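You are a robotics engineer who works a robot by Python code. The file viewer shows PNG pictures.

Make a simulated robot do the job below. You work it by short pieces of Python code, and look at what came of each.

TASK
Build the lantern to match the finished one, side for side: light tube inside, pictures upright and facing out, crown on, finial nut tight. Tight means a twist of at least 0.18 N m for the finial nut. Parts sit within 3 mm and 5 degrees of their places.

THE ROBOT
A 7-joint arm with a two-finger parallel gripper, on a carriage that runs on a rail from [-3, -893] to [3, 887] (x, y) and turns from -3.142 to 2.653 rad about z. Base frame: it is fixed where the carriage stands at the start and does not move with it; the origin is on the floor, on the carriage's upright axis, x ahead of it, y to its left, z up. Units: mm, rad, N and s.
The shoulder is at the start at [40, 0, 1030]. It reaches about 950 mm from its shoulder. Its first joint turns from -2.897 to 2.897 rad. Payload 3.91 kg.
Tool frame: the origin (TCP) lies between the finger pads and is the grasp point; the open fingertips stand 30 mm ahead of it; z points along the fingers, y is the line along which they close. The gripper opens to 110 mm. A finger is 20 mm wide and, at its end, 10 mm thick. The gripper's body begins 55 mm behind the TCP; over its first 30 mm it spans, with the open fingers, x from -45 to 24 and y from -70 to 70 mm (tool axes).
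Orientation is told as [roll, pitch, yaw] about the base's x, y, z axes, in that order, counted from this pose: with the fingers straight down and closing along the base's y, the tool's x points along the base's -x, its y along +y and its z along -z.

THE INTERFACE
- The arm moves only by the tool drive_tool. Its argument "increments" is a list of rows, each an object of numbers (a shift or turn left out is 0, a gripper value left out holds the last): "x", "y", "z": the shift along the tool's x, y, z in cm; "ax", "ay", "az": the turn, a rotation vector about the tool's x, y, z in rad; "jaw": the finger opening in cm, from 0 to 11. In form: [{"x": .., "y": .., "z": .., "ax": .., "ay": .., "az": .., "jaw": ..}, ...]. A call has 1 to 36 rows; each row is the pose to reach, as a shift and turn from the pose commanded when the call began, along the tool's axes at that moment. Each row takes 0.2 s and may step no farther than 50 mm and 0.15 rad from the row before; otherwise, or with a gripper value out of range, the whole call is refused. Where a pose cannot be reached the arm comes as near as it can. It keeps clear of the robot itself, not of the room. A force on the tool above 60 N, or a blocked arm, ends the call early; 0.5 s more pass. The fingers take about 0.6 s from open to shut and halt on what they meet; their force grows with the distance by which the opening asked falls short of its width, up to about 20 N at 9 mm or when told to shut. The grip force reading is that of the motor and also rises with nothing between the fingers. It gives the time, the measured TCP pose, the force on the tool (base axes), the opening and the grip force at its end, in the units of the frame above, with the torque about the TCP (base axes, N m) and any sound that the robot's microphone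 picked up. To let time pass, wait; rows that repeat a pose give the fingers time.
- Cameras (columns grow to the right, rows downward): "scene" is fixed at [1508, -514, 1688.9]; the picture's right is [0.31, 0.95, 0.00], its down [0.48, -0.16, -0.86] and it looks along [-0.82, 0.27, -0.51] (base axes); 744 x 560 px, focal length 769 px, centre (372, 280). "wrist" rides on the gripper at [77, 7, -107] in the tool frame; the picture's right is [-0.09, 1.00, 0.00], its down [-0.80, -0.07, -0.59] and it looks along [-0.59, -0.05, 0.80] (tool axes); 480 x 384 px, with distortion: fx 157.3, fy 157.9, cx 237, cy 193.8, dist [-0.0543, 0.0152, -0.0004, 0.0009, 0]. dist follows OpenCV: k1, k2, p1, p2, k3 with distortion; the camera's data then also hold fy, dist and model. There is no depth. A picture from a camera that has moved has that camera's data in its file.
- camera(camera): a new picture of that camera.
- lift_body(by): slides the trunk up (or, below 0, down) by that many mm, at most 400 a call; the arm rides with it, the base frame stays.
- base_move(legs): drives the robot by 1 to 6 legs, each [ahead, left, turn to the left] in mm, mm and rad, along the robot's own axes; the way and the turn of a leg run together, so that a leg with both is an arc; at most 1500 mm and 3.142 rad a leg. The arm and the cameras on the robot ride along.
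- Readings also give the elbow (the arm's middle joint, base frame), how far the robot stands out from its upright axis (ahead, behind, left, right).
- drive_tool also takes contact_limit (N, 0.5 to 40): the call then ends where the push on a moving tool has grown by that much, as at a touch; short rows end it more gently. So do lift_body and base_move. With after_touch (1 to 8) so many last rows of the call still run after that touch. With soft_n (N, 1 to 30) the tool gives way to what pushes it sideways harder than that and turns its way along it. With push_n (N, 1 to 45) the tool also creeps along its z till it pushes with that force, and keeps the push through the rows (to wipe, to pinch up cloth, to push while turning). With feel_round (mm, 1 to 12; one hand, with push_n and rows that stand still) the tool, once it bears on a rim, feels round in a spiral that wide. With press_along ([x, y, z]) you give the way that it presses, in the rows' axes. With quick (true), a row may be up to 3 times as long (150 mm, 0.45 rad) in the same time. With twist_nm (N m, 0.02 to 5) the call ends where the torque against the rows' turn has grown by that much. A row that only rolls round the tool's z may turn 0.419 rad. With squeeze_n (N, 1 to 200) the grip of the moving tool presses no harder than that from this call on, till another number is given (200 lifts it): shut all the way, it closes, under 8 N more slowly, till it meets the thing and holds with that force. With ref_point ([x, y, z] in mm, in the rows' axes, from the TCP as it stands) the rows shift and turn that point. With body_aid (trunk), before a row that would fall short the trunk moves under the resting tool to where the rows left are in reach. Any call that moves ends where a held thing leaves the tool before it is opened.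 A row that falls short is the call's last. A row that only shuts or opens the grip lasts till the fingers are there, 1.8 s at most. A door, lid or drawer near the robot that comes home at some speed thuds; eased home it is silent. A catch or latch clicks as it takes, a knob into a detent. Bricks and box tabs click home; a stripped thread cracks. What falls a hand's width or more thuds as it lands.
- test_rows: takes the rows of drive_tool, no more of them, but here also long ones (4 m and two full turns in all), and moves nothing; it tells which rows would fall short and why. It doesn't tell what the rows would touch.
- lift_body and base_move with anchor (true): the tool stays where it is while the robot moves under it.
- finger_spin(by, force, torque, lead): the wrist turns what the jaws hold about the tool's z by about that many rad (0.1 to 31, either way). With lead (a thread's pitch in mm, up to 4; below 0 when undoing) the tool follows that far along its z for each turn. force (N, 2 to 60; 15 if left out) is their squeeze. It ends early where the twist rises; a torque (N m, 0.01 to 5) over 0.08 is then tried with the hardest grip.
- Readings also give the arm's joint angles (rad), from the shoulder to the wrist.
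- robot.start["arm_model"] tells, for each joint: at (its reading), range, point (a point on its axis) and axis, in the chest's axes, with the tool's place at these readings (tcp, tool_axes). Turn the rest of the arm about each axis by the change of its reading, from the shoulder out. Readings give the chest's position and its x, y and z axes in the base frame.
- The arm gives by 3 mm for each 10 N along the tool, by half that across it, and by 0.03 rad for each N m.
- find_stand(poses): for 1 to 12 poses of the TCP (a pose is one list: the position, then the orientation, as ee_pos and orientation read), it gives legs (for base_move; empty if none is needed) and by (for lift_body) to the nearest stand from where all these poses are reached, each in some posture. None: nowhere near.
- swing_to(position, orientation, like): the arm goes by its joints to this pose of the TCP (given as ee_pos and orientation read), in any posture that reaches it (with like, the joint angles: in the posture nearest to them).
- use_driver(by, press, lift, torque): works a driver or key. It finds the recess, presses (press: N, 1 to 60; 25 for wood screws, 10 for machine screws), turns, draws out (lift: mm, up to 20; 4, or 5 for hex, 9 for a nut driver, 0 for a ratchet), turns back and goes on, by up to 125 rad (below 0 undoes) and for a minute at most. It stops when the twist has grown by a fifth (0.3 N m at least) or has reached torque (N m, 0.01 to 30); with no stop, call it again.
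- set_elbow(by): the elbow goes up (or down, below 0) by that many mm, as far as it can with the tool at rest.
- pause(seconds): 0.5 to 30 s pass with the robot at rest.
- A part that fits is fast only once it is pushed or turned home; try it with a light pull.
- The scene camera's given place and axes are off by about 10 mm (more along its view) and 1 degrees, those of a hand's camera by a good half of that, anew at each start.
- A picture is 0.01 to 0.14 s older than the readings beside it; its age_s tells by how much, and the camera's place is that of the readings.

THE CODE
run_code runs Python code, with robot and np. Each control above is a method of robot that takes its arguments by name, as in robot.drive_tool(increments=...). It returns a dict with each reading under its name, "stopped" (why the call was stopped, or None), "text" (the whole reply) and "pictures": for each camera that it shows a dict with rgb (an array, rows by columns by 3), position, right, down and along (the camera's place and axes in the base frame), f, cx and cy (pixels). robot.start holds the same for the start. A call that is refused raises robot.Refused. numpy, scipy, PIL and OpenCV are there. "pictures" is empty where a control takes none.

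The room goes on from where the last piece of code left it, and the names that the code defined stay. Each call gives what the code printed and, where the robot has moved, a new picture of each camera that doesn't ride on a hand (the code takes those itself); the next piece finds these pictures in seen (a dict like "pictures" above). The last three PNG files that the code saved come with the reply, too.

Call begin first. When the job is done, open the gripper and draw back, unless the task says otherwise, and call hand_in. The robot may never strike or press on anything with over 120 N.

Request:
begin()

```text
The code runs in /workdir/runs/start0.
t: 0.0
ee_pos: [300.7, -373.5, 1186.4]
orientation: [0.001, 0.0, -0.001]
force: [0.1, 0.6, 0.4]
wrist_torque: [0.02, -0.01, -0.03]
finger_gap: 110.0
grip_force: 0.1
joint angles: [1.126, 0.15, 0.188, 1.553, -0.028, 1.442, -0.934]
elbow: [85.2, -81.3, 1401.7]
trunk travel left (down, up): [-475.0, 115.0]
robot x, y, heading: [1.7, 2.2, -0.001]
stands out: [355.0, 209.0, 1098.0, 1103.0]
chest position: [0.2, 0.6, 1029.9]
chest axes: [[1.0, 0.0, 0.0], [0.0, 1.0, 0.0], [0.0, 0.0, 1.0]]
at 0 s; pictures: scene
```

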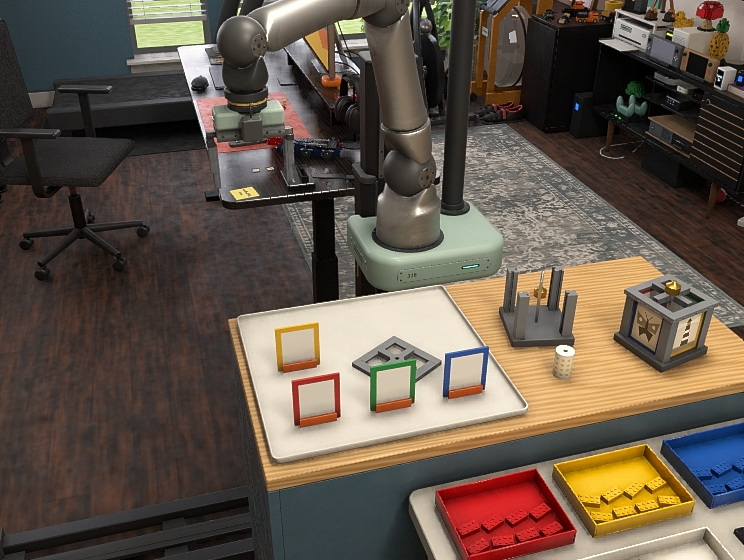

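```python
import pprint
from PIL import Image
s=robot.start
print(s.keys())
for k,v in s.items():
    if k not in('pictures','text'): print(k,v)
for k,p in s['pictures'].items():
    print(k,{a:b for a,b in p.items() if a!='rgb'})
im=Image.fromarray(s['pictures']['scene']['rgb'])
im.crop((480,240,744,400)).resize((1320,800),Image.LANCZOS).save('a.png')
im.crop((250,300,520,450)).resize((1350,750),Image.LANCZOS).save('b.png')
r=robot.camera(camera='wrist')
print(r.keys())
p=r['pictures']['wrist'];print({a:b for a,b in p.items() if a!='rgb'})
Image.fromarray(p['rgb']).resize((960,768),Image.LANCZOS).save('c.png')
```

```text
dict_keys(['stopped', 'text', 't', 'ee_pos', 'orientation', 'force', 'wrist_torque', 'finger_gap', 'grip_force', 'joint angles', 'elbow', 'trunk travel left (down, up)', 'robot x, y, heading', 'stands out', 'chest position', 'chest axes', 'pictures', 'arm_model'])
stopped None
t 0.0
ee_pos [300.7, -373.5, 1186.4]
orientation [0.001, 0.0, -0.001]
force [0.1, 0.6, 0.4]
wrist_torque [0.02, -0.01, -0.03]
finger_gap 110.0
grip_force 0.1
joint angles [1.126, 0.15, 0.188, 1.553, -0.028, 1.442, -0.934]
elbow [85.2, -81.3, 1401.7]
trunk travel left (down, up) [-475.0, 115.0]
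robot x, y, heading [1.7, 2.2, -0.001]
stands out [355.0, 209.0, 1098.0, 1103.0]
chest position [0.2, 0.6, 1029.9]
chest axes [[1.0, 0.0, 0.0], [0.0, 1.0, 0.0], [0.0, 0.0, 1.0]]
arm_model {'at': [1.12539, 0.1494, 0.18919, 1.55334, -0.02827, 1.44147, -0.93462], 'range': [[-2.86234, 2.86234], [-1.46608, 2.05949], [-2.56563, 2.56563], [0.03491, 2.56563], [-2.86234, 2.86234], [-2.00713, 2.00713], [-3.00197, 3.00197]], 'point': [[40.0, 0.0, -160.0], [40.0, 0.0, 0.0], [47.3, -15.3, 112.7], [86.6, -81.1, 370.2], [156.5, -177.6, 392.9], [300.7, -372.9, 361.3], [300.7, -372.9, 291.3]], 'axis': [[0.0, 0.0, -1.0], [0.9025, 0.4308, 0.0], [0.0641, -0.1344, 0.9889], [0.8062, 0.5909, 0.028], [0.5891, -0.7977, -0.1289], [0.8044, 0.5941, -0.0001], [0.0, -0.0001, -1.0]], 'slides': [False, False, False, False, False, False, False], 'tcp': [300.7, -372.9, 156.3], 'tool_axes': [[-1.0, 0.0001, 0.0], [0.0001, 1.0, -0.0001], [0.0, -0.0001, -1.0]]}
scene {'position': array([1508. , -514. , 1688.9]), 'right': array([0.3125, 0.9499, 0.    ]), 'down': array([ 0.4848, -0.1595, -0.8599]), 'along': array([-0.8169,  0.2687, -0.5104]), 'f': 769.3, 'cx': 372.0, 'cy': 280.0, 'age_s': 0.068}
wrist {'position': array([ 223.4, -366.1, 1294.2]), 'right': array([8.90e-02, 9.96e-01, 4.00e-04]), 'down': array([ 0.8006, -0.0716,  0.595 ]), 'along': array([ 0.5927, -0.0526, -0.8037]), 'f': 157.3, 'cx': 237.0, 'cy': 193.8, 'fy': 157.9, 'dist': array([-0.0543,  0.0152, -0.0004,  0.0009,  0.    ]), 'model': 'radial', 'age_s': 0.035}
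dict_keys(['stopped', 'text', 'taken', 'pictures'])
{'position': array([ 223.4, -366.1, 1294.2]), 'right': array([8.90e-02, 9.96e-01, 4.00e-04]), 'down': array([ 0.8006, -0.0716,  0.595 ]), 'along': array([ 0.5927, -0.0526, -0.8037]), 'f': 157.3, 'cx': 237.0, 'cy': 193.8, 'fy': 157.9, 'dist': array([-0.0543,  0.0152, -0.0004,  0.0009,  0.    ]), 'model': 'radial', 'age_s': 0.035}
at 0 s; pictures: a.png, b.png, c.png
```

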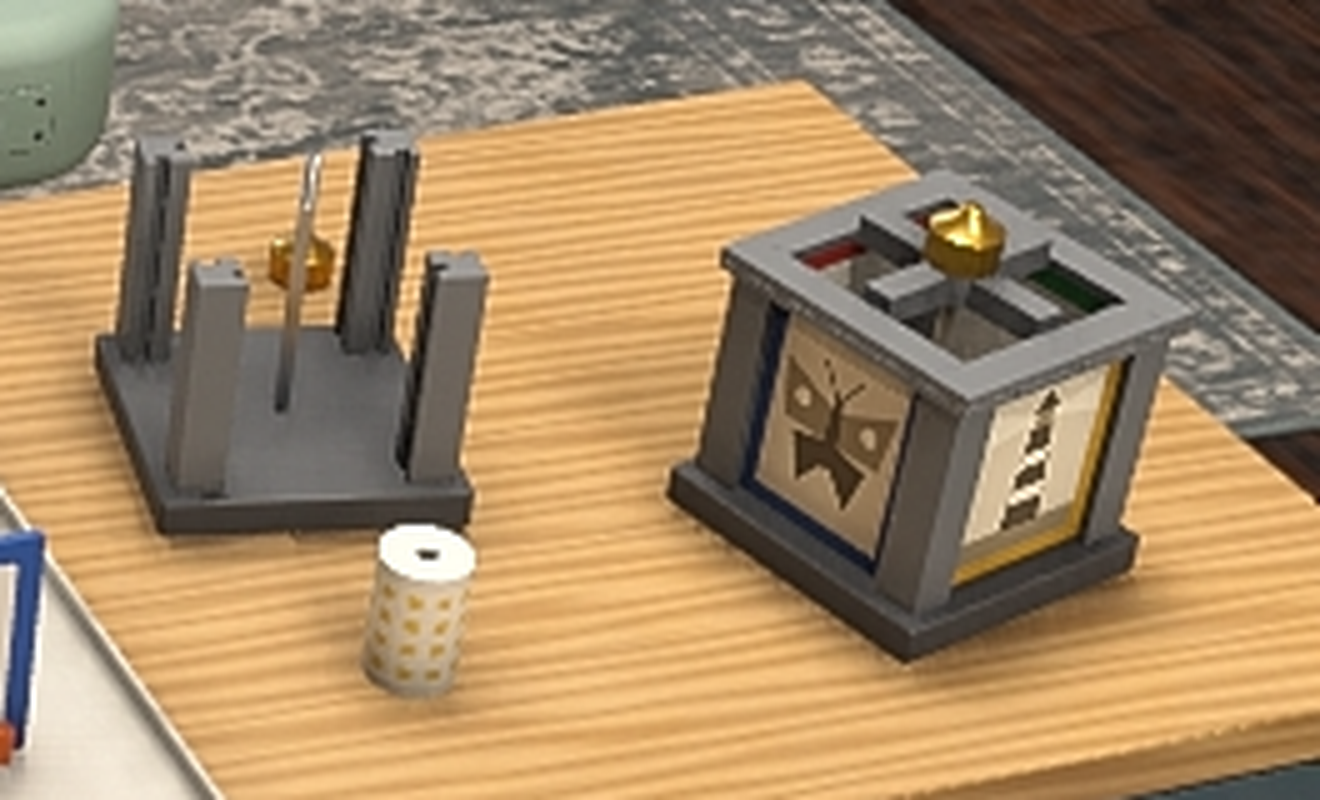

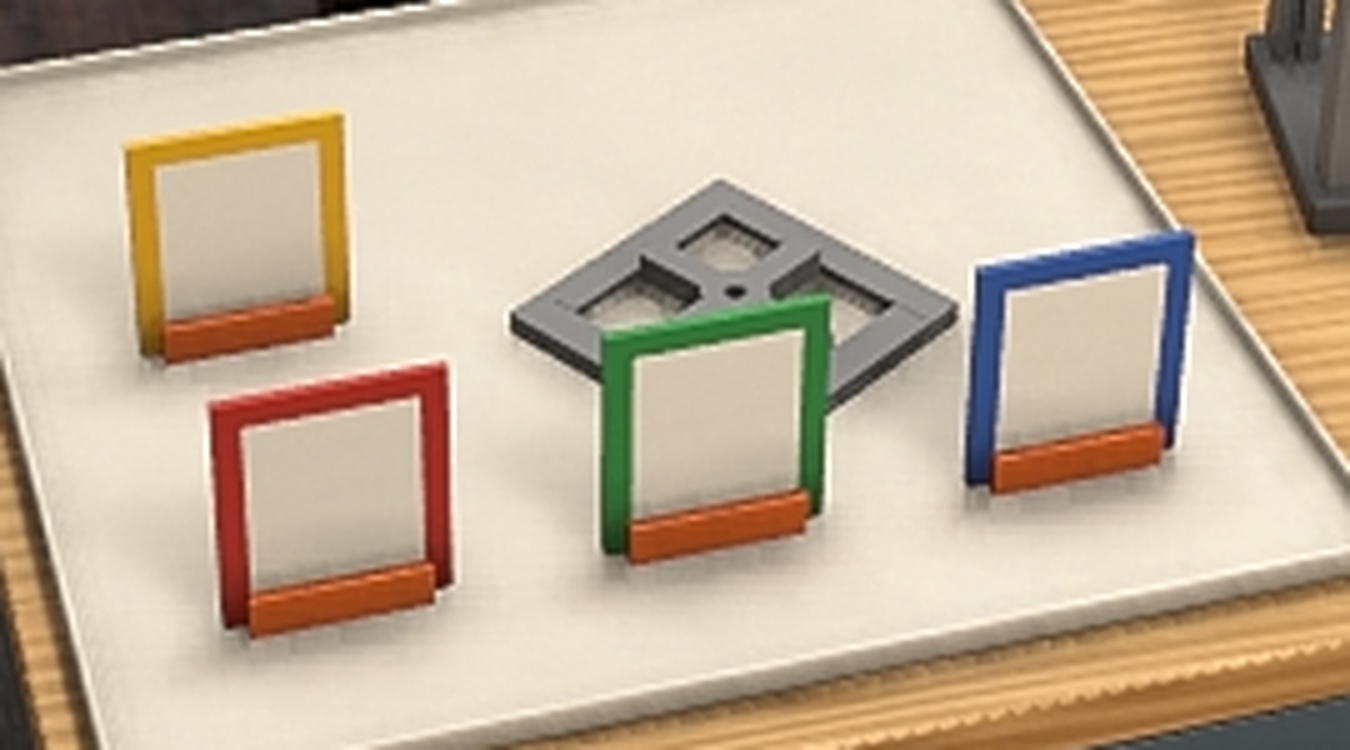

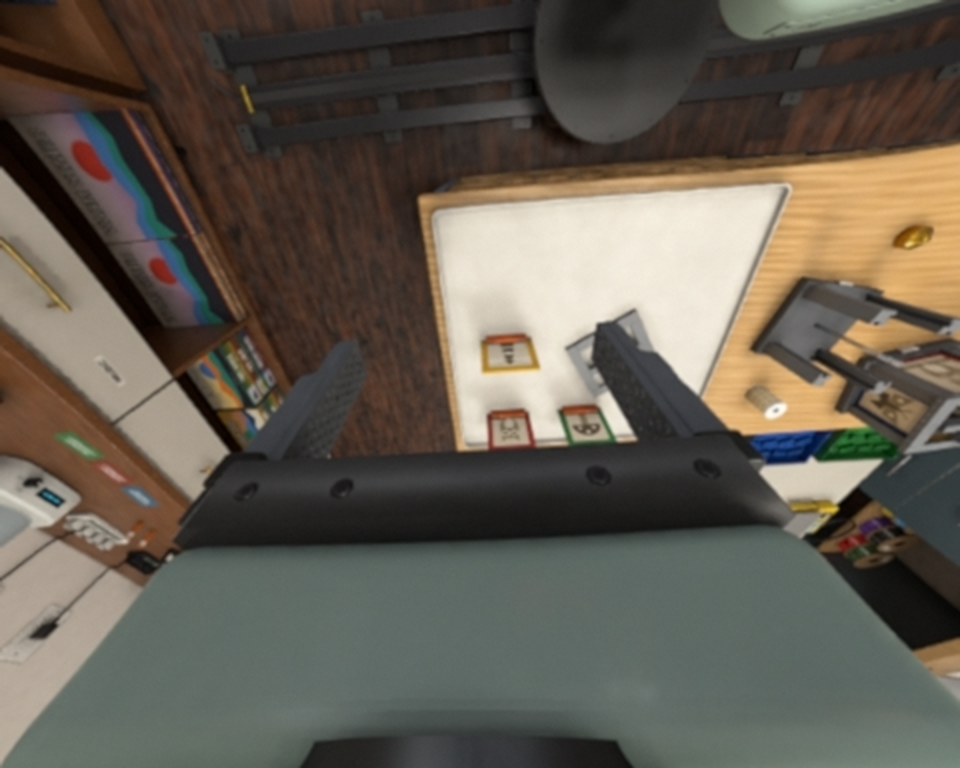

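```python
import cv2, time, pickle
from scipy.spatial.transform import Rotation as Rot
from scipy.optimize import least_squares
from PIL import ImageDraw
np.set_printoptions(precision=3,suppress=True,linewidth=160)
R0=np.diag([-1.,1,-1])
def Rof(o): return Rot.from_euler('xyz',o).as_matrix()@R0
def oof(R): return Rot.from_matrix(R@R0.T).as_euler('xyz')
def Kof(p):
    return np.array([[p['f'],0,p['cx']],[0,p.get('fy',p['f']),p['cy']],[0,0,1.]]), np.array(p.get('dist',np.zeros(5)),float)
def Rc(p):
    M=np.array([p['right'],p['down'],p['along']]).T
    u,_,vt=np.linalg.svd(M); return u@vt
def ray(p,uv):
    K,d=Kof(p)
    n=cv2.undistortPointsIter(np.array(uv,float).reshape(-1,1,2),K,d,None,None,(3,100,1e-9)).reshape(2)
    v=Rc(p)@np.array([n[0],n[1],1]); return np.array(p['position'],float),v/np.linalg.norm(v)
def onz(p,uv,z):
    o,v=ray(p,uv); return o+v*(z-o[2])/v[2]
def proj(p,X):
    K,d=Kof(p); X=np.array(X,float).reshape(-1,3)
    Xc=(X-p['position'])@Rc(p)
    return cv2.projectPoints(Xc,np.zeros(3),np.zeros(3),K,d)[0].reshape(-1,2)
def tri(obs):
    A=np.zeros((3,3));b=np.zeros(3)
    for p,uv in obs:
        o,v=ray(p,uv);M=np.eye(3)-np.outer(v,v);A+=M;b+=M@o
    X=np.linalg.solve(A,b)
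    return X,[ (proj(p,X)[0]-uv).round(1) for p,uv in obs]
S0=s['pictures']['scene'];W0=s['pictures']['wrist']
print(tri([(S0,(565.5,350.5)),(W0,(388,205))])) # tube top
print(tri([(S0,(540,292.5)),(W0,(457,118))])) # nut
print(tri([(S0,(229,319)),(W0,(209,98))])) # table corner
print(tri([(S0,(275.5,329)),(W0,(241.5,186))])) # yellow top
print(tri([(S0,(318.5,322.5)),(W0,(269.5,184))])) # yellow top
print(tri([(S0,(536,322)),(W0,(408,162))])) # rod base
```

```text
(array([603.165, 122.36 , 911.389]), [array([-4.1,  5.1]), array([4.3, 1.1])])
(array([351.624, 218.912, 859.869]), [array([-3.4,  4.9]), array([ 8.5, -0.6])])
(array([ 256.028, -411.689,  879.1  ]), [array([-11.6,  -0.6]), array([9.5, 0.9])])
(array([ 447.503, -354.79 ,  963.113]), [array([-11.8,   1.9]), array([7.8, 0.5])])
(array([ 451.724, -282.197,  959.276]), [array([-11.6,   4. ]), array([8.2, 0.9])])
(array([464.121, 145.829, 875.12 ]), [array([-4. ,  5.1]), array([5.7, 0.6])])
at 0 s; pictures: none, as the robot has not moved
```

```python
ST={'r':s}
LOG=[]
def upd(r):
    ST['r']=r; return r
def cur():
    r=ST['r']; return np.array(r['ee_pos'],float),Rof(r['orientation'])
CMD={'p':np.array(s['ee_pos'],float),'R':Rof(s['orientation'])}
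def brief(r):
    print('t',r['t'],'pos',r['ee_pos'],'ori',r['orientation'],'F',r['force'],'T',r['wrist_torque'],'gap',r['finger_gap'],'grip',r['grip_force'],'stop',r['stopped'])
def rows_to(p0,Ra,p1,Rb,step=35,astep=0.12,jaw=None,n=None,hold=0):
    d=Ra.T@(np.array(p1,float)-p0); rv=Rot.from_matrix(Ra.T@Rb).as_rotvec()
    if n is None: n=max(1,int(np.ceil(np.linalg.norm(d)/step)),int(np.ceil(np.linalg.norm(rv)/astep)))
    rows=[]
    for i in list(range(1,n+1))+[n]*hold:
        f=i/n
        row=dict(x=d[0]*f/10,y=d[1]*f/10,z=d[2]*f/10,ax=rv[0]*f,ay=rv[1]*f,az=rv[2]*f)
        row={k:float(v) for k,v in row.items()}
        if jaw is not None: row['jaw']=float(jaw)/10
        rows.append(row)
    return rows
def goto(p1,o1=None,step=35,astep=0.12,jaw=None,hold=0,verbose=True,**kw):
    p0,Ra=cur()
    Rb=Ra if o1 is None else (Rof(o1) if np.ndim(o1)==1 else o1)
    rows=rows_to(p0,Ra,p1,Rb,step,astep,jaw,hold=hold)
    assert len(rows)<=36,len(rows)
    r=upd(robot.drive_tool(increments=rows,**kw))
    if verbose: brief(r)
    return r
VIEWS={}
def snap(name,scale=2,save=True):
    p=robot.camera(camera='wrist')['pictures']['wrist']
    p=dict(p); p['ee']=(np.array(ST['r']['ee_pos'],float),np.array(ST['r']['orientation'],float))
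    VIEWS[name]=p
    if save: Image.fromarray(p['rgb']).crop((0,0,480,270)).resize((480*3,270*3),Image.BICUBIC).save(name+'.png')
    return p
r=goto([400,-250,1150],[0,0,0]); print(r['text']); snap('v1')
r=goto([420,0,1150],[0,0,0]); snap('v2')
r=goto([420,200,1150],[0,0,0]); snap('v3')
```

```text
t 1.5 pos [400.1, -248.3, 1149.6] ori [-0.001, 0.002, -0.001] F [1.2, 0.5, 0.2] T [-0.01, 0.01, 0.01] gap 110.0 grip 0.1 stop None
t: 1.5
ee_pos: [400.1, -248.3, 1149.6]
orientation: [-0.001, 0.002, -0.001]
force: [1.2, 0.5, 0.2]
wrist_torque: [-0.01, 0.01, 0.01]
finger_gap: 110.0
grip_force: 0.1
joint angles: [0.892, 0.113, 0.316, 1.702, -0.038, 1.332, -0.567]
elbow: [98.8, -56.3, 1404.7]
joints allow a turn about the tool's z of: [3.491, -2.443]
trunk travel left (down, up): [-475.0, 115.0]
robot x, y, heading: [1.7, 2.2, -0.001]
stands out: [454.0, 209.0, 1098.0, 1103.0]
chest position: [0.1, 0.5, 1029.9]
chest axes: [[1.0, -0.0001, 0.0001], [0.0001, 1.0, 0.0001], [-0.0001, -0.0001, 1.0]]
t 3.6 pos [418.0, -0.4, 1148.3] ori [-0.001, 0.0, -0.001] F [-0.1, -0.5, -0.4] T [0.01, 0.01, 0.0] gap 110.0 grip 0.1 stop None
t 5.3 pos [419.4, 198.4, 1152.2] ori [-0.001, 0.0, -0.001] F [0.0, -0.3, 0.2] T [0.02, -0.01, -0.02] gap 110.0 grip 0.2 stop None
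at 5 s; pictures: scene, v1.png, v2.png, v3.png
```

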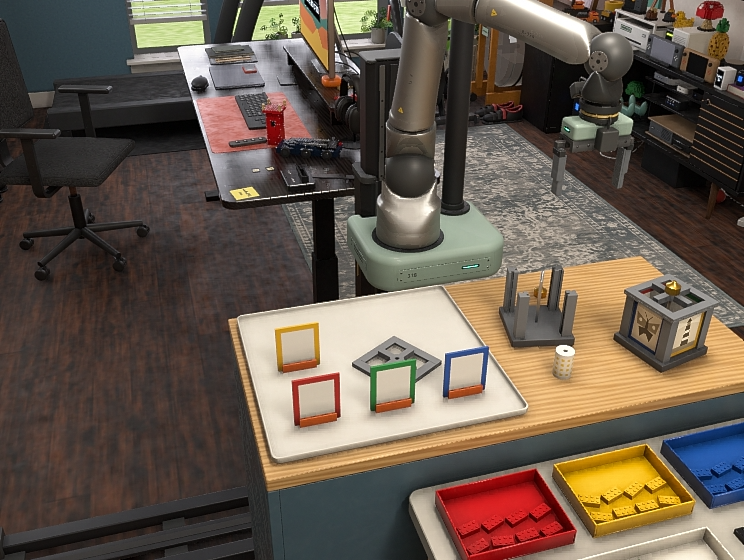

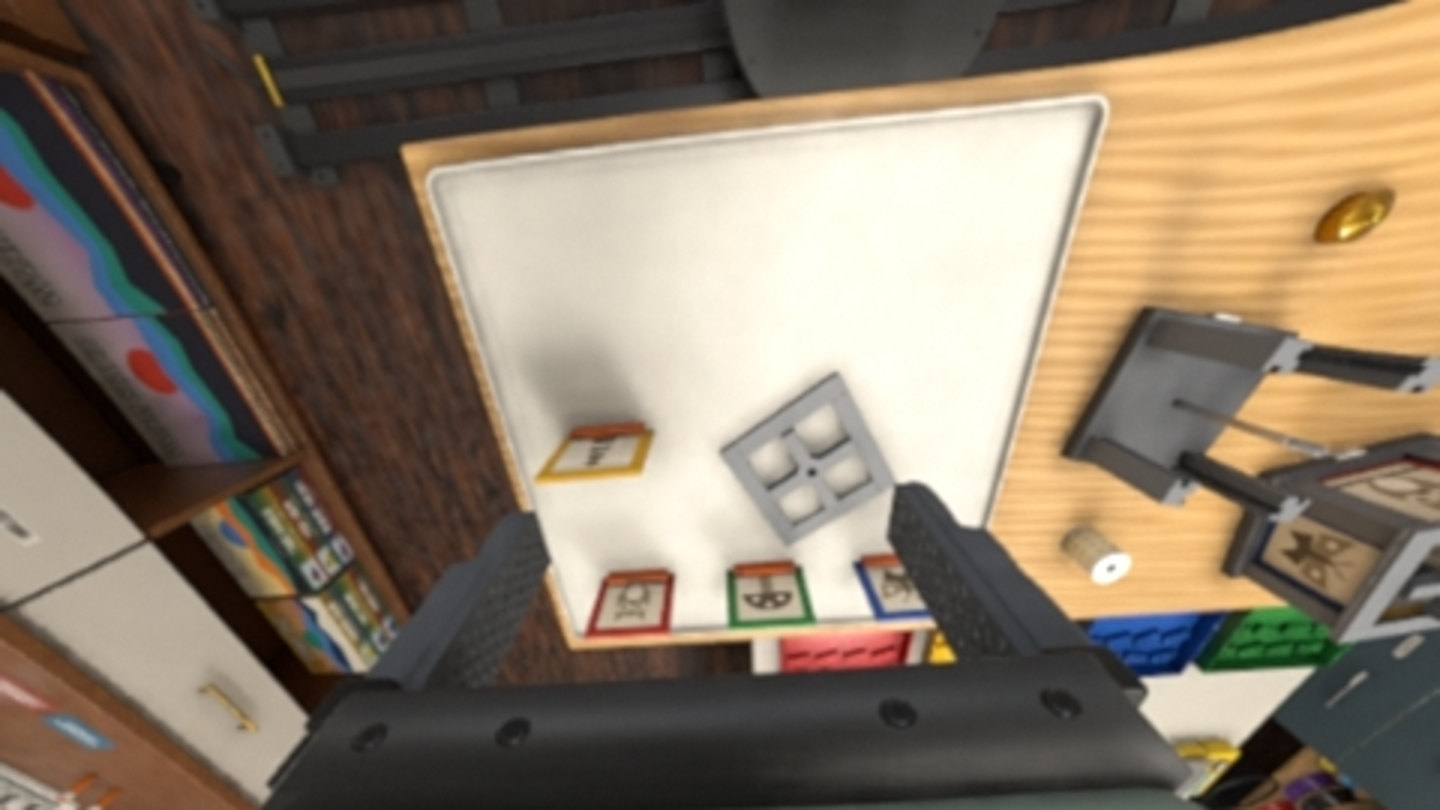

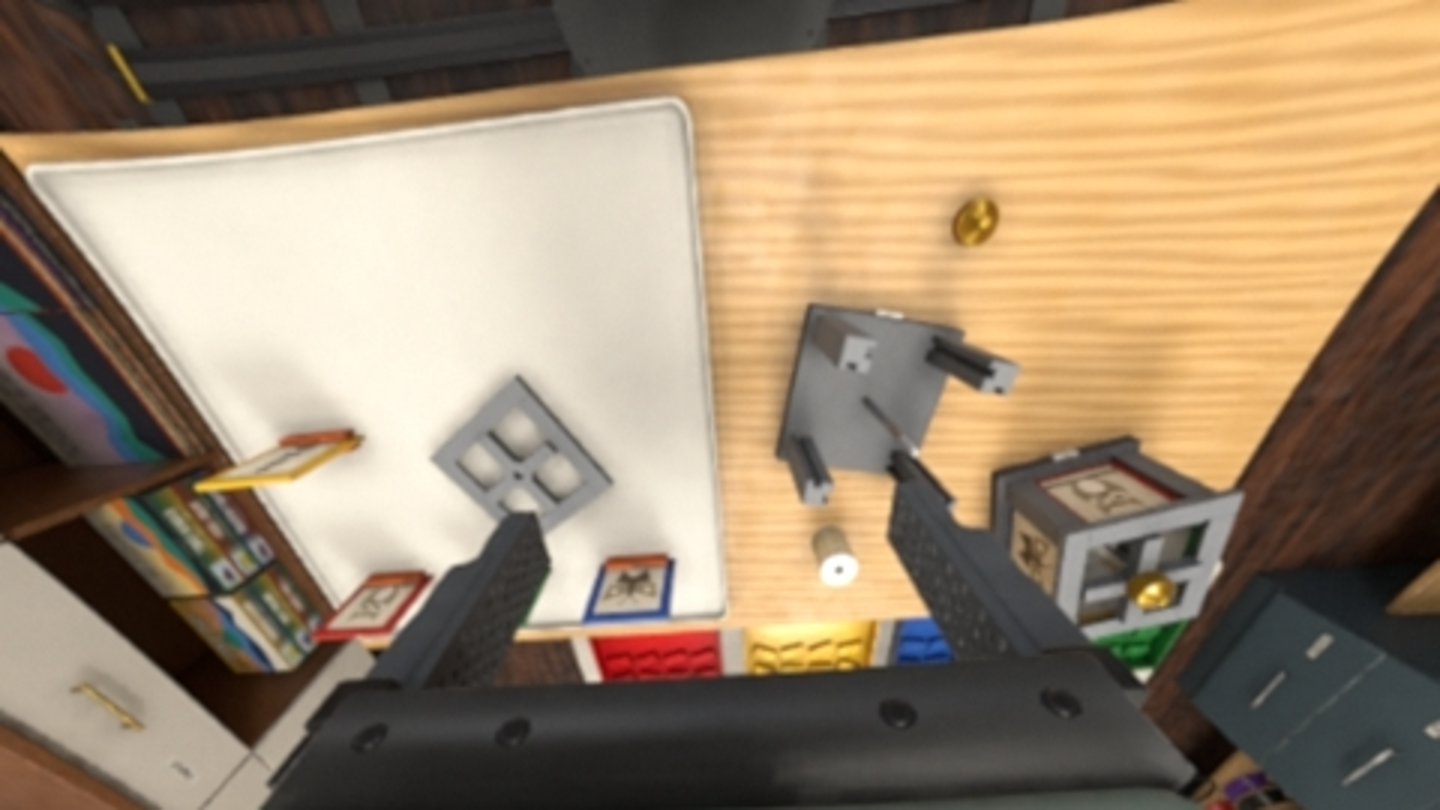

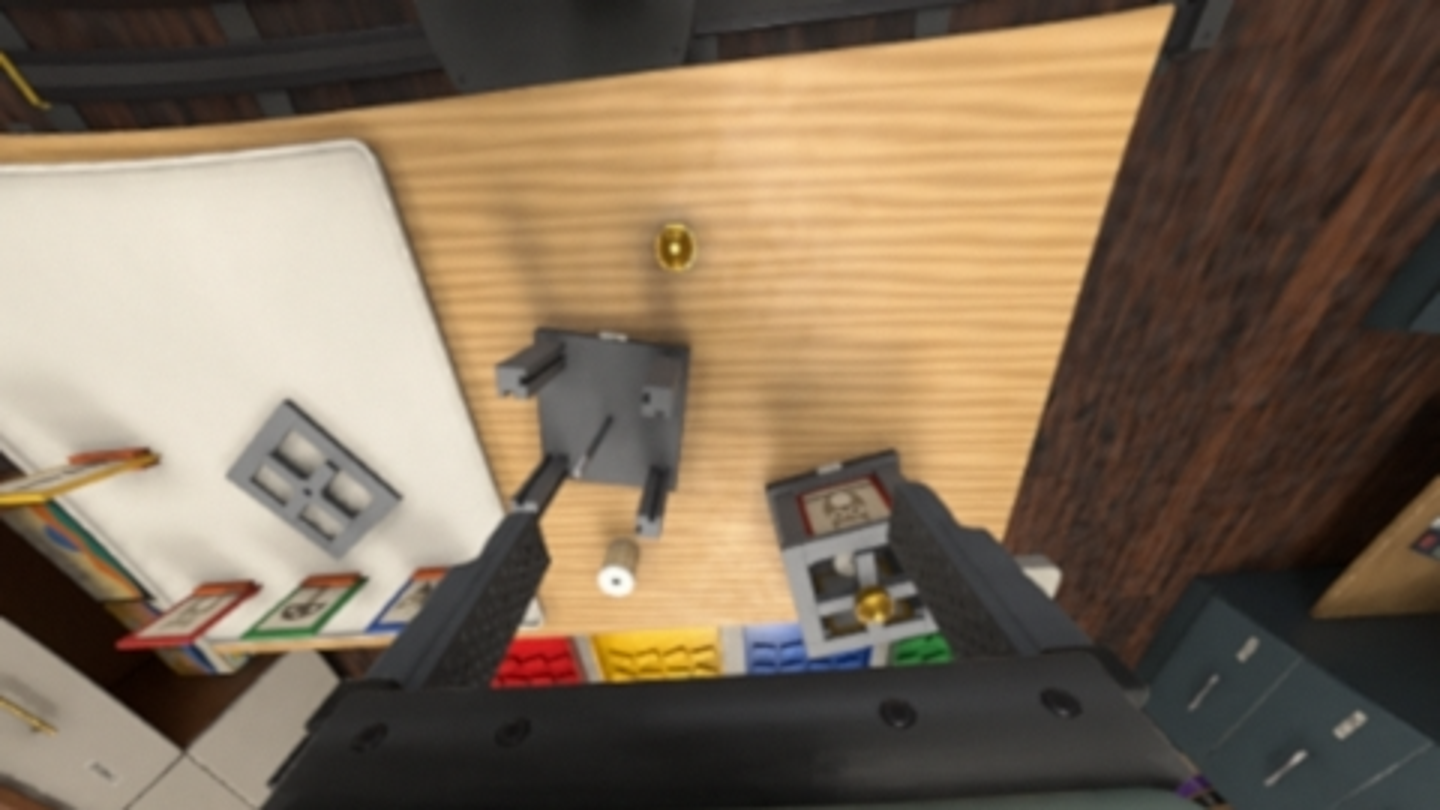

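```python
def U(x,y,k=3): return np.array([(x+.5)/k-.5,(y+.5)/k-.5])
V=VIEWS
print('tube',tri([(V['v1'],U(1111,567)),(V['v2'],U(838,570)),(V['v3'],U(616,581))]))
print('crown',tri([(V['v1'],U(812,471)),(V['v2'],U(518,475)),(V['v3'],U(307,492))]))
print('rodbase',tri([(V['v1'],U(1176,403)),(V['v2'],U(866,400)),(V['v3'],U(610,418))]))
print('rodtop',tri([(V['v1'],U(1330,453)),(V['v2'],U(917,454)),(V['v3'],U(577,474))]))
print('mark',tri([(V['v1'],U(1227,318)),(V['v2'],U(889,315)),(V['v3'],U(613,336))]))
print('post',tri([(V['v1'],U(1287,353)),(V['v2'],U(853,352)),(V['v3'],U(510,380))]))
print('nut',tri([(V['v1'],U(1357,215)),(V['v2'],U(977,221)),(V['v3'],U(675,248))]))
print('fin nut',tri([(V['v2'],U(1152,592)),(V['v3'],U(874,607))]))
print('fin mark',tri([(V['v2'],U(1066,456)),(V['v3'],U(829,469))]))
print('traycorner',tri([(V['v1'],U(1106,100)),(V['v2'],U(685,101)),(V['v3'],U(364,143))]))
print('yellow',tri([(V['v1'],U(537,482)),(V['v2'],U(194,489))]))
print('red',tri([(V['v1'],U(586,635)),(V['v2'],U(314,640)),(V['v3'],U(117,647))]))
```

```text
tube (array([588.412,  96.564, 913.885]), [array([-0., -0.]), array([ 0. , -0.3]), array([0. , 0.4])])
crown (array([ 487.95 , -172.443,  883.745]), [array([-0.1, -0.2]), array([ 0.1, -0.2]), array([-0. ,  0.4])])
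rodbase (array([452.486, 115.285, 882.685]), [array([ 0.4, -0.7]), array([-0.3,  0. ]), array([0.2, 0.7])])
rodtop (array([451.644, 115.473, 994.213]), [array([ 0.5, -0.6]), array([-0.4, -0.5]), array([0.3, 1. ])])
mark (array([395.086, 128.411, 876.722]), [array([ 0.5, -0.9]), array([-0.1, -0. ]), array([0.2, 0.8])])
post (array([399.101,  81.447, 969.659]), [array([-0.1, -0.6]), array([ 0.4, -0.2]), array([-0.1,  0.7])])
nut (array([344.235, 181.117, 872.095]), [array([ 1. , -0.7]), array([-0.6,  0.4]), array([0.2, 0.2])])
fin nut (array([568.517, 304.397, 996.221]), [array([-0. , -0.2]), array([0. , 0.2])])
fin mark (array([511.06 , 291.347, 880.788]), [array([ 0. , -0.3]), array([0. , 0.3])])
traycorner (array([271.694,  -4.287, 874.295]), [array([ 0.7, -1.6]), array([-0.1,  0.6]), array([0.4, 0.8])])
yellow (array([ 444.138, -370.531,  963.463]), [array([0., 0.]), array([-0., -0.])])
red (array([ 589.547, -373.781,  959.596]), [array([0.1, 0.8]), array([-0.4, -0.9]), array([0.4, 0.1])])
at 5 s; pictures: none, as the robot has not moved
```

```python
def look(name,cam_xy,z,yaw,roll=0,pitch=0):
    # put camera above cam_xy
    R=Rot.from_euler('z',yaw).as_matrix()@Rot.from_euler('xy',[roll,pitch]).as_matrix()@R0
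    off=R@np.array([77,7,-107.])
    p=np.array([cam_xy[0]-off[0],cam_xy[1]-off[1],z])
    r=goto(p,R,hold=1)
    return snap(name)
look('v4',(420,115),1070,0)
look('v5',(452,80),1070,np.pi/2)
print(ST['r']['text'])
look('v6',(480,115),1070,np.pi*0.75)
print(ST['r']['text'])
```

```text
t 6.7 pos [497.4, 109.0, 1068.4] ori [0.001, 0.0, -0.001] F [-0.1, 0.1, 0.0] T [-0.02, -0.02, 0.02] gap 110.0 grip 0.1 stop None
t 10.0 pos [460.1, 158.1, 1073.1] ori [-0.005, 0.0, 1.577] F [0.8, -0.2, -0.4] T [0.0, 0.02, -0.01] gap 110.0 grip 0.0 stop None
t: 10.0
ee_pos: [460.1, 158.1, 1073.1]
orientation: [-0.005, 0.0, 1.577]
force: [0.8, -0.2, -0.4]
wrist_torque: [0.0, 0.02, -0.01]
finger_gap: 110.0
grip_force: 0.0
joint angles: [0.593, 0.377, 1.183, 1.827, -0.379, 1.187, -0.867]
elbow: [185.8, -57.4, 1375.8]
joints allow a turn about the tool's z of: [4.189, -2.793]
trunk travel left (down, up): [-475.0, 115.0]
robot x, y, heading: [1.7, 2.2, -0.001]
stands out: [531.0, 209.0, 1098.0, 1103.0]
chest position: [0.2, 0.7, 1029.6]
chest axes: [[1.0, 0.0, 0.0], [0.0, 1.0, -0.0001], [0.0, 0.0001, 1.0]]
t 12.0 pos [431.1, 173.1, 1068.1] ori [-0.001, -0.003, 2.354] F [0.3, -0.3, 0.4] T [0.0, -0.02, 0.02] gap 110.0 grip 0.3 stop None
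t: 12.0
ee_pos: [431.1, 173.1, 1068.1]
orientation: [-0.001, -0.003, 2.354]
force: [0.3, -0.3, 0.4]
wrist_torque: [0.0, -0.02, 0.02]
finger_gap: 110.0
grip_force: 0.3
joint angles: [0.705, 0.443, 1.408, 1.897, -0.466, 1.208, -1.491]
elbow: [196.6, -78.3, 1368.9]
joints allow a turn about the tool's z of: [4.887, -2.094]
trunk travel left (down, up): [-475.0, 115.0]
robot x, y, heading: [1.7, 2.2, -0.001]
stands out: [505.0, 209.0, 1098.0, 1103.0]
chest position: [0.2, 0.6, 1029.6]
chest axes: [[1.0, 0.0, 0.0], [0.0, 1.0, 0.0], [0.0, 0.0, 1.0]]
at 12 s; pictures: scene, v4.png, v5.png, v6.png
```

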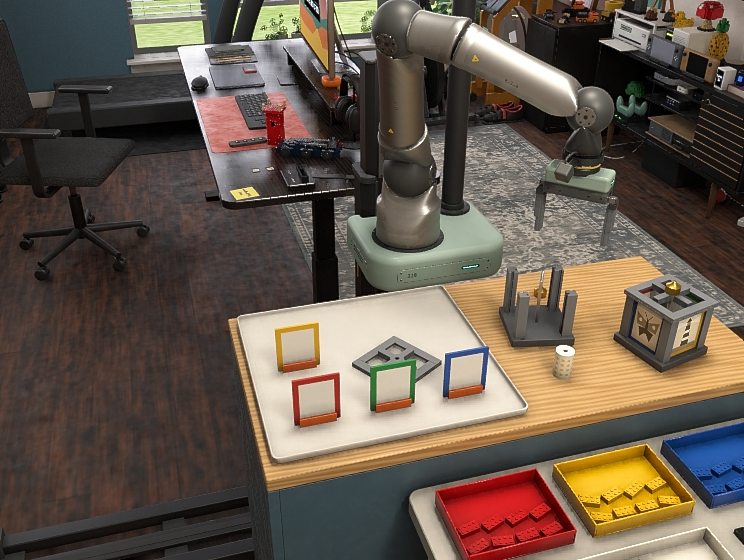

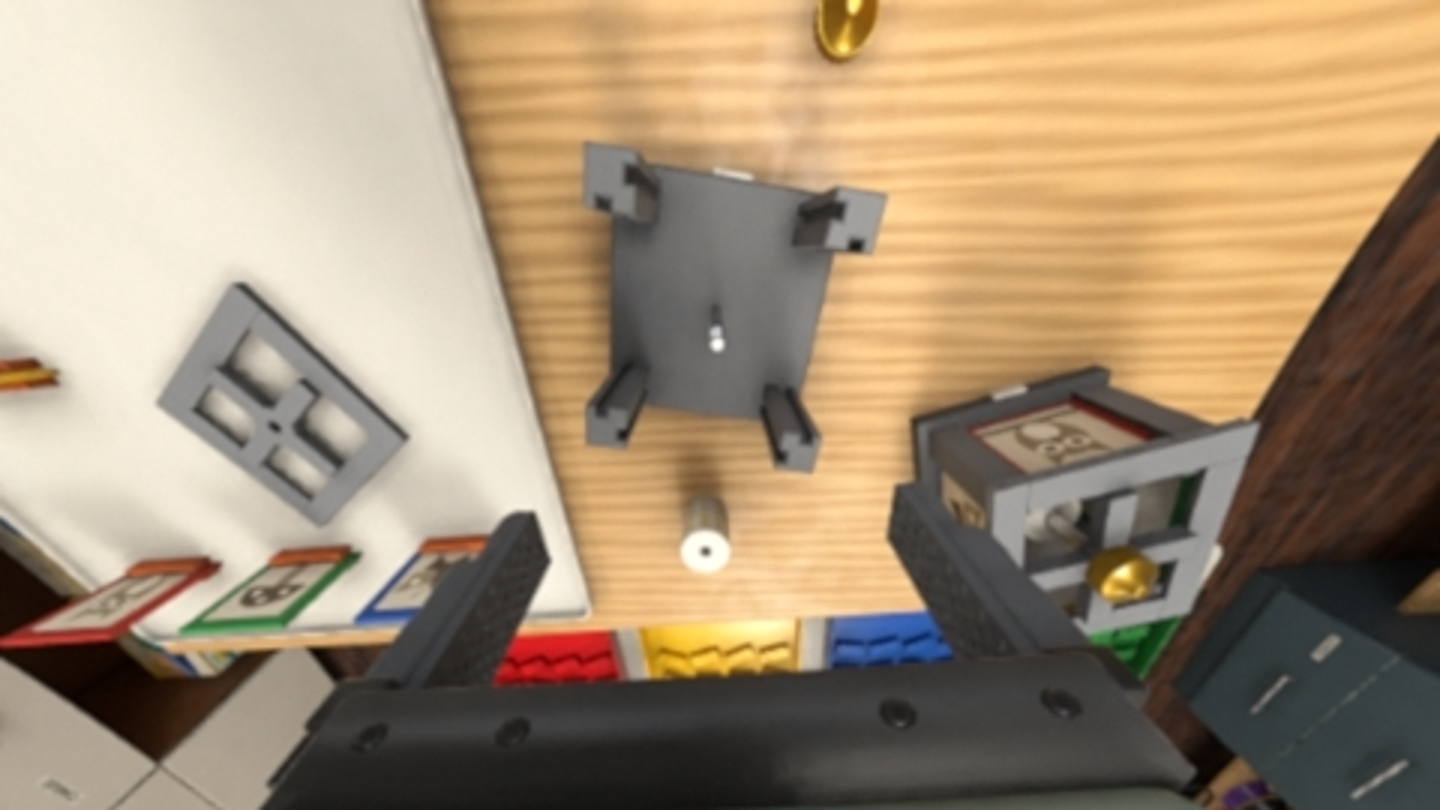

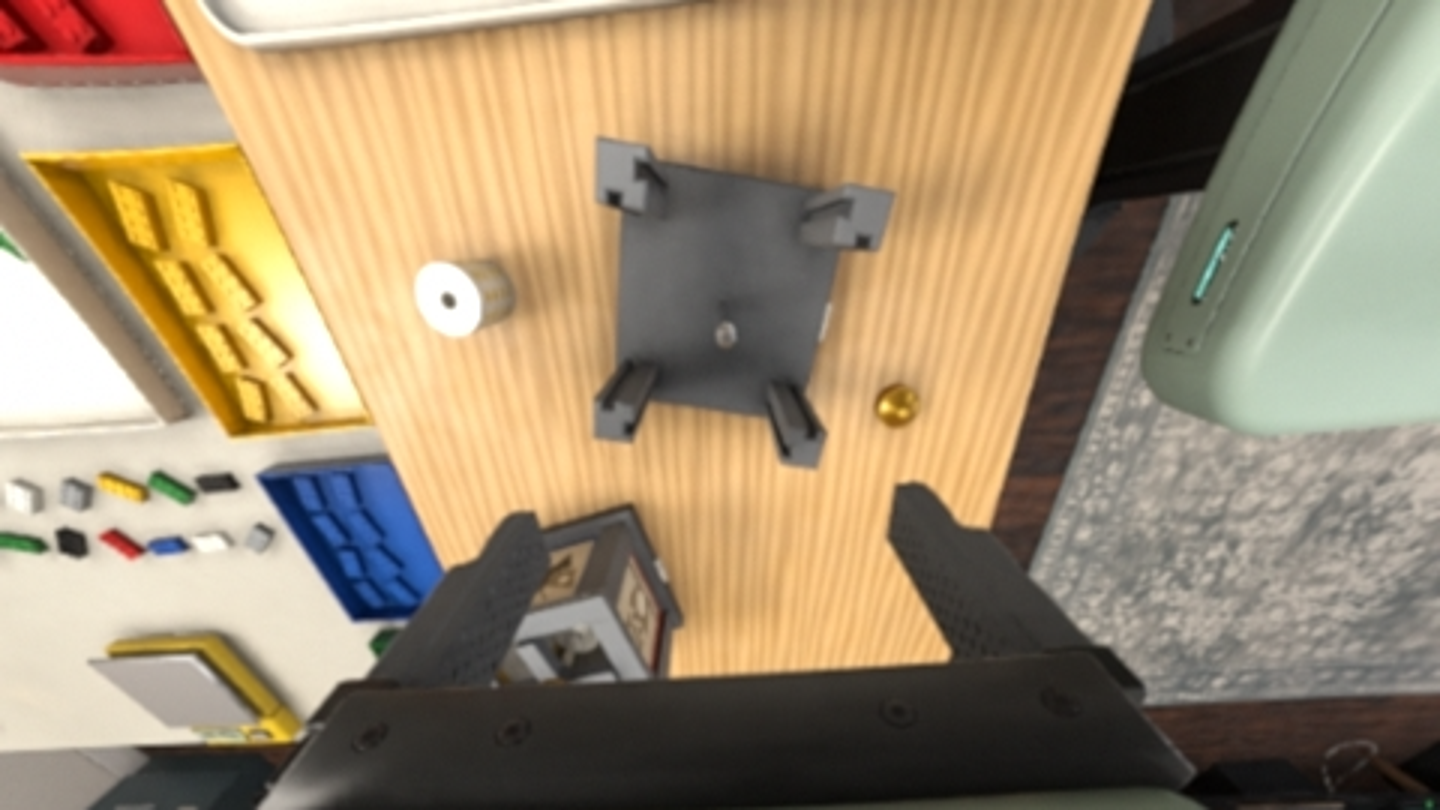

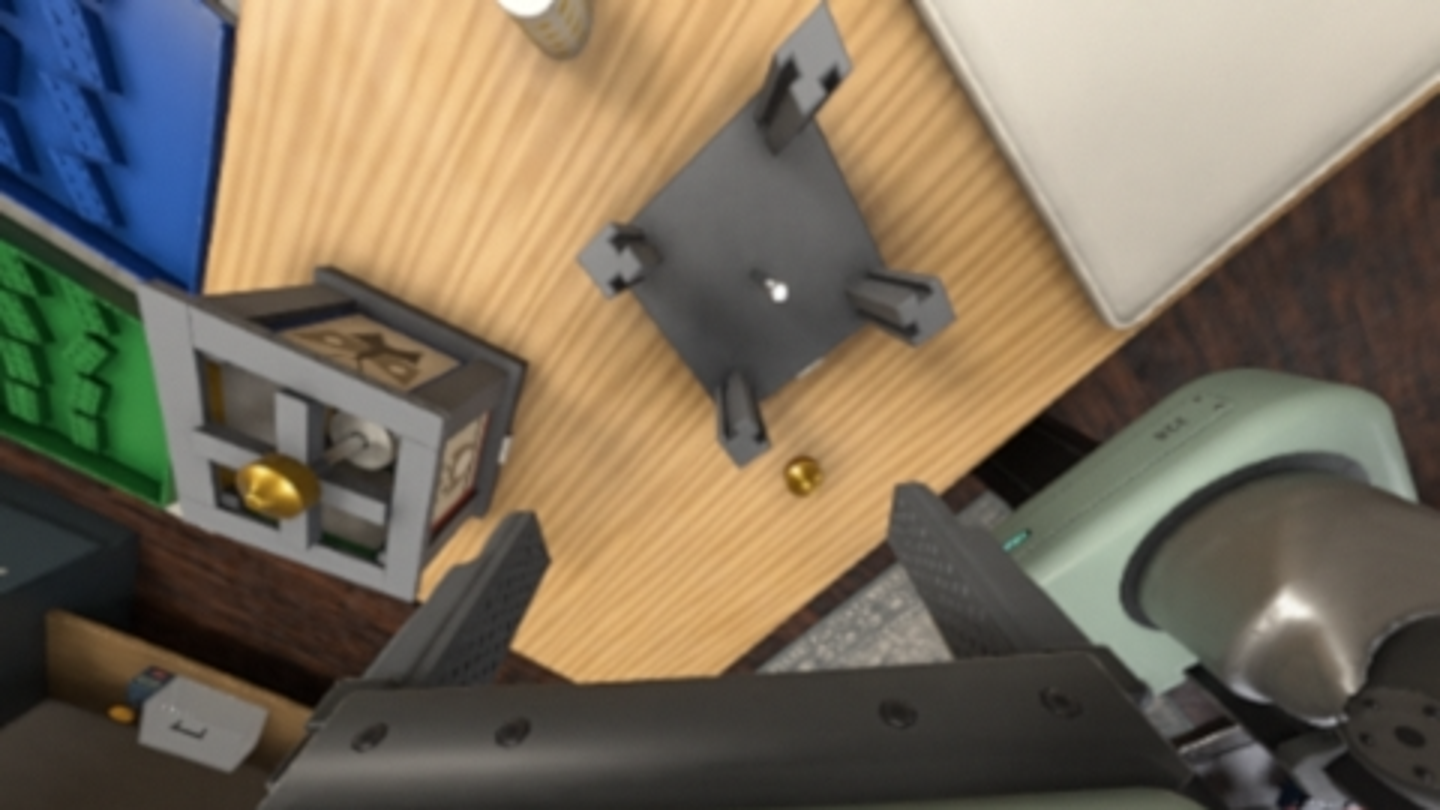

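```python
goto([450,150,1100],[0,0,0.8])
look('v7',(450,170),1080,-np.pi/4)
look('v8',(460,220),1080,-np.pi/2)
look('v9',(520,500),1090,-np.pi/2,0,0)
print(ST['r']['text'])
```

```text
t 15.0 pos [449.7, 150.9, 1100.2] ori [0.002, -0.001, 0.8] F [0.2, 0.1, 0.1] T [0.0, 0.0, 0.01] gap 110.0 grip 0.1 stop None
t 18.1 pos [498.4, 110.5, 1080.8] ori [-0.007, 0.0, -0.786] F [0.7, -0.9, -0.4] T [0.0, 0.01, 0.0] gap 110.0 grip 0.1 stop None
t 20.1 pos [453.8, 141.9, 1080.6] ori [0.005, -0.004, -1.564] F [0.0, 1.5, -0.1] T [-0.01, 0.02, 0.04] gap 110.0 grip 0.1 stop None
t 22.3 pos [513.0, 421.1, 1089.8] ori [0.003, 0.002, -1.576] F [-0.5, 0.3, 0.2] T [0.04, 0.02, 0.02] gap 110.0 grip 0.0 stop None
t: 22.3
ee_pos: [513.0, 421.1, 1089.8]
orientation: [0.003, 0.002, -1.576]
force: [-0.5, 0.3, 0.2]
wrist_torque: [0.04, 0.02, 0.02]
finger_gap: 110.0
grip_force: 0.0
joint angles: [-0.443, 0.752, 0.597, 0.99, -0.396, 1.497, 2.51]
elbow: [289.3, 140.6, 1286.8]
joints allow a turn about the tool's z of: [0.524, -5.76]
trunk travel left (down, up): [-475.0, 115.0]
robot x, y, heading: [1.7, 2.2, -0.001]
stands out: [583.0, 209.0, 1098.0, 1103.0]
chest position: [0.1, 0.4, 1029.8]
chest axes: [[1.0, 0.0, 0.0001], [0.0, 1.0, 0.0002], [-0.0001, -0.0002, 1.0]]
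at 22 s; pictures: scene, v7.png, v8.png, v9.png
```

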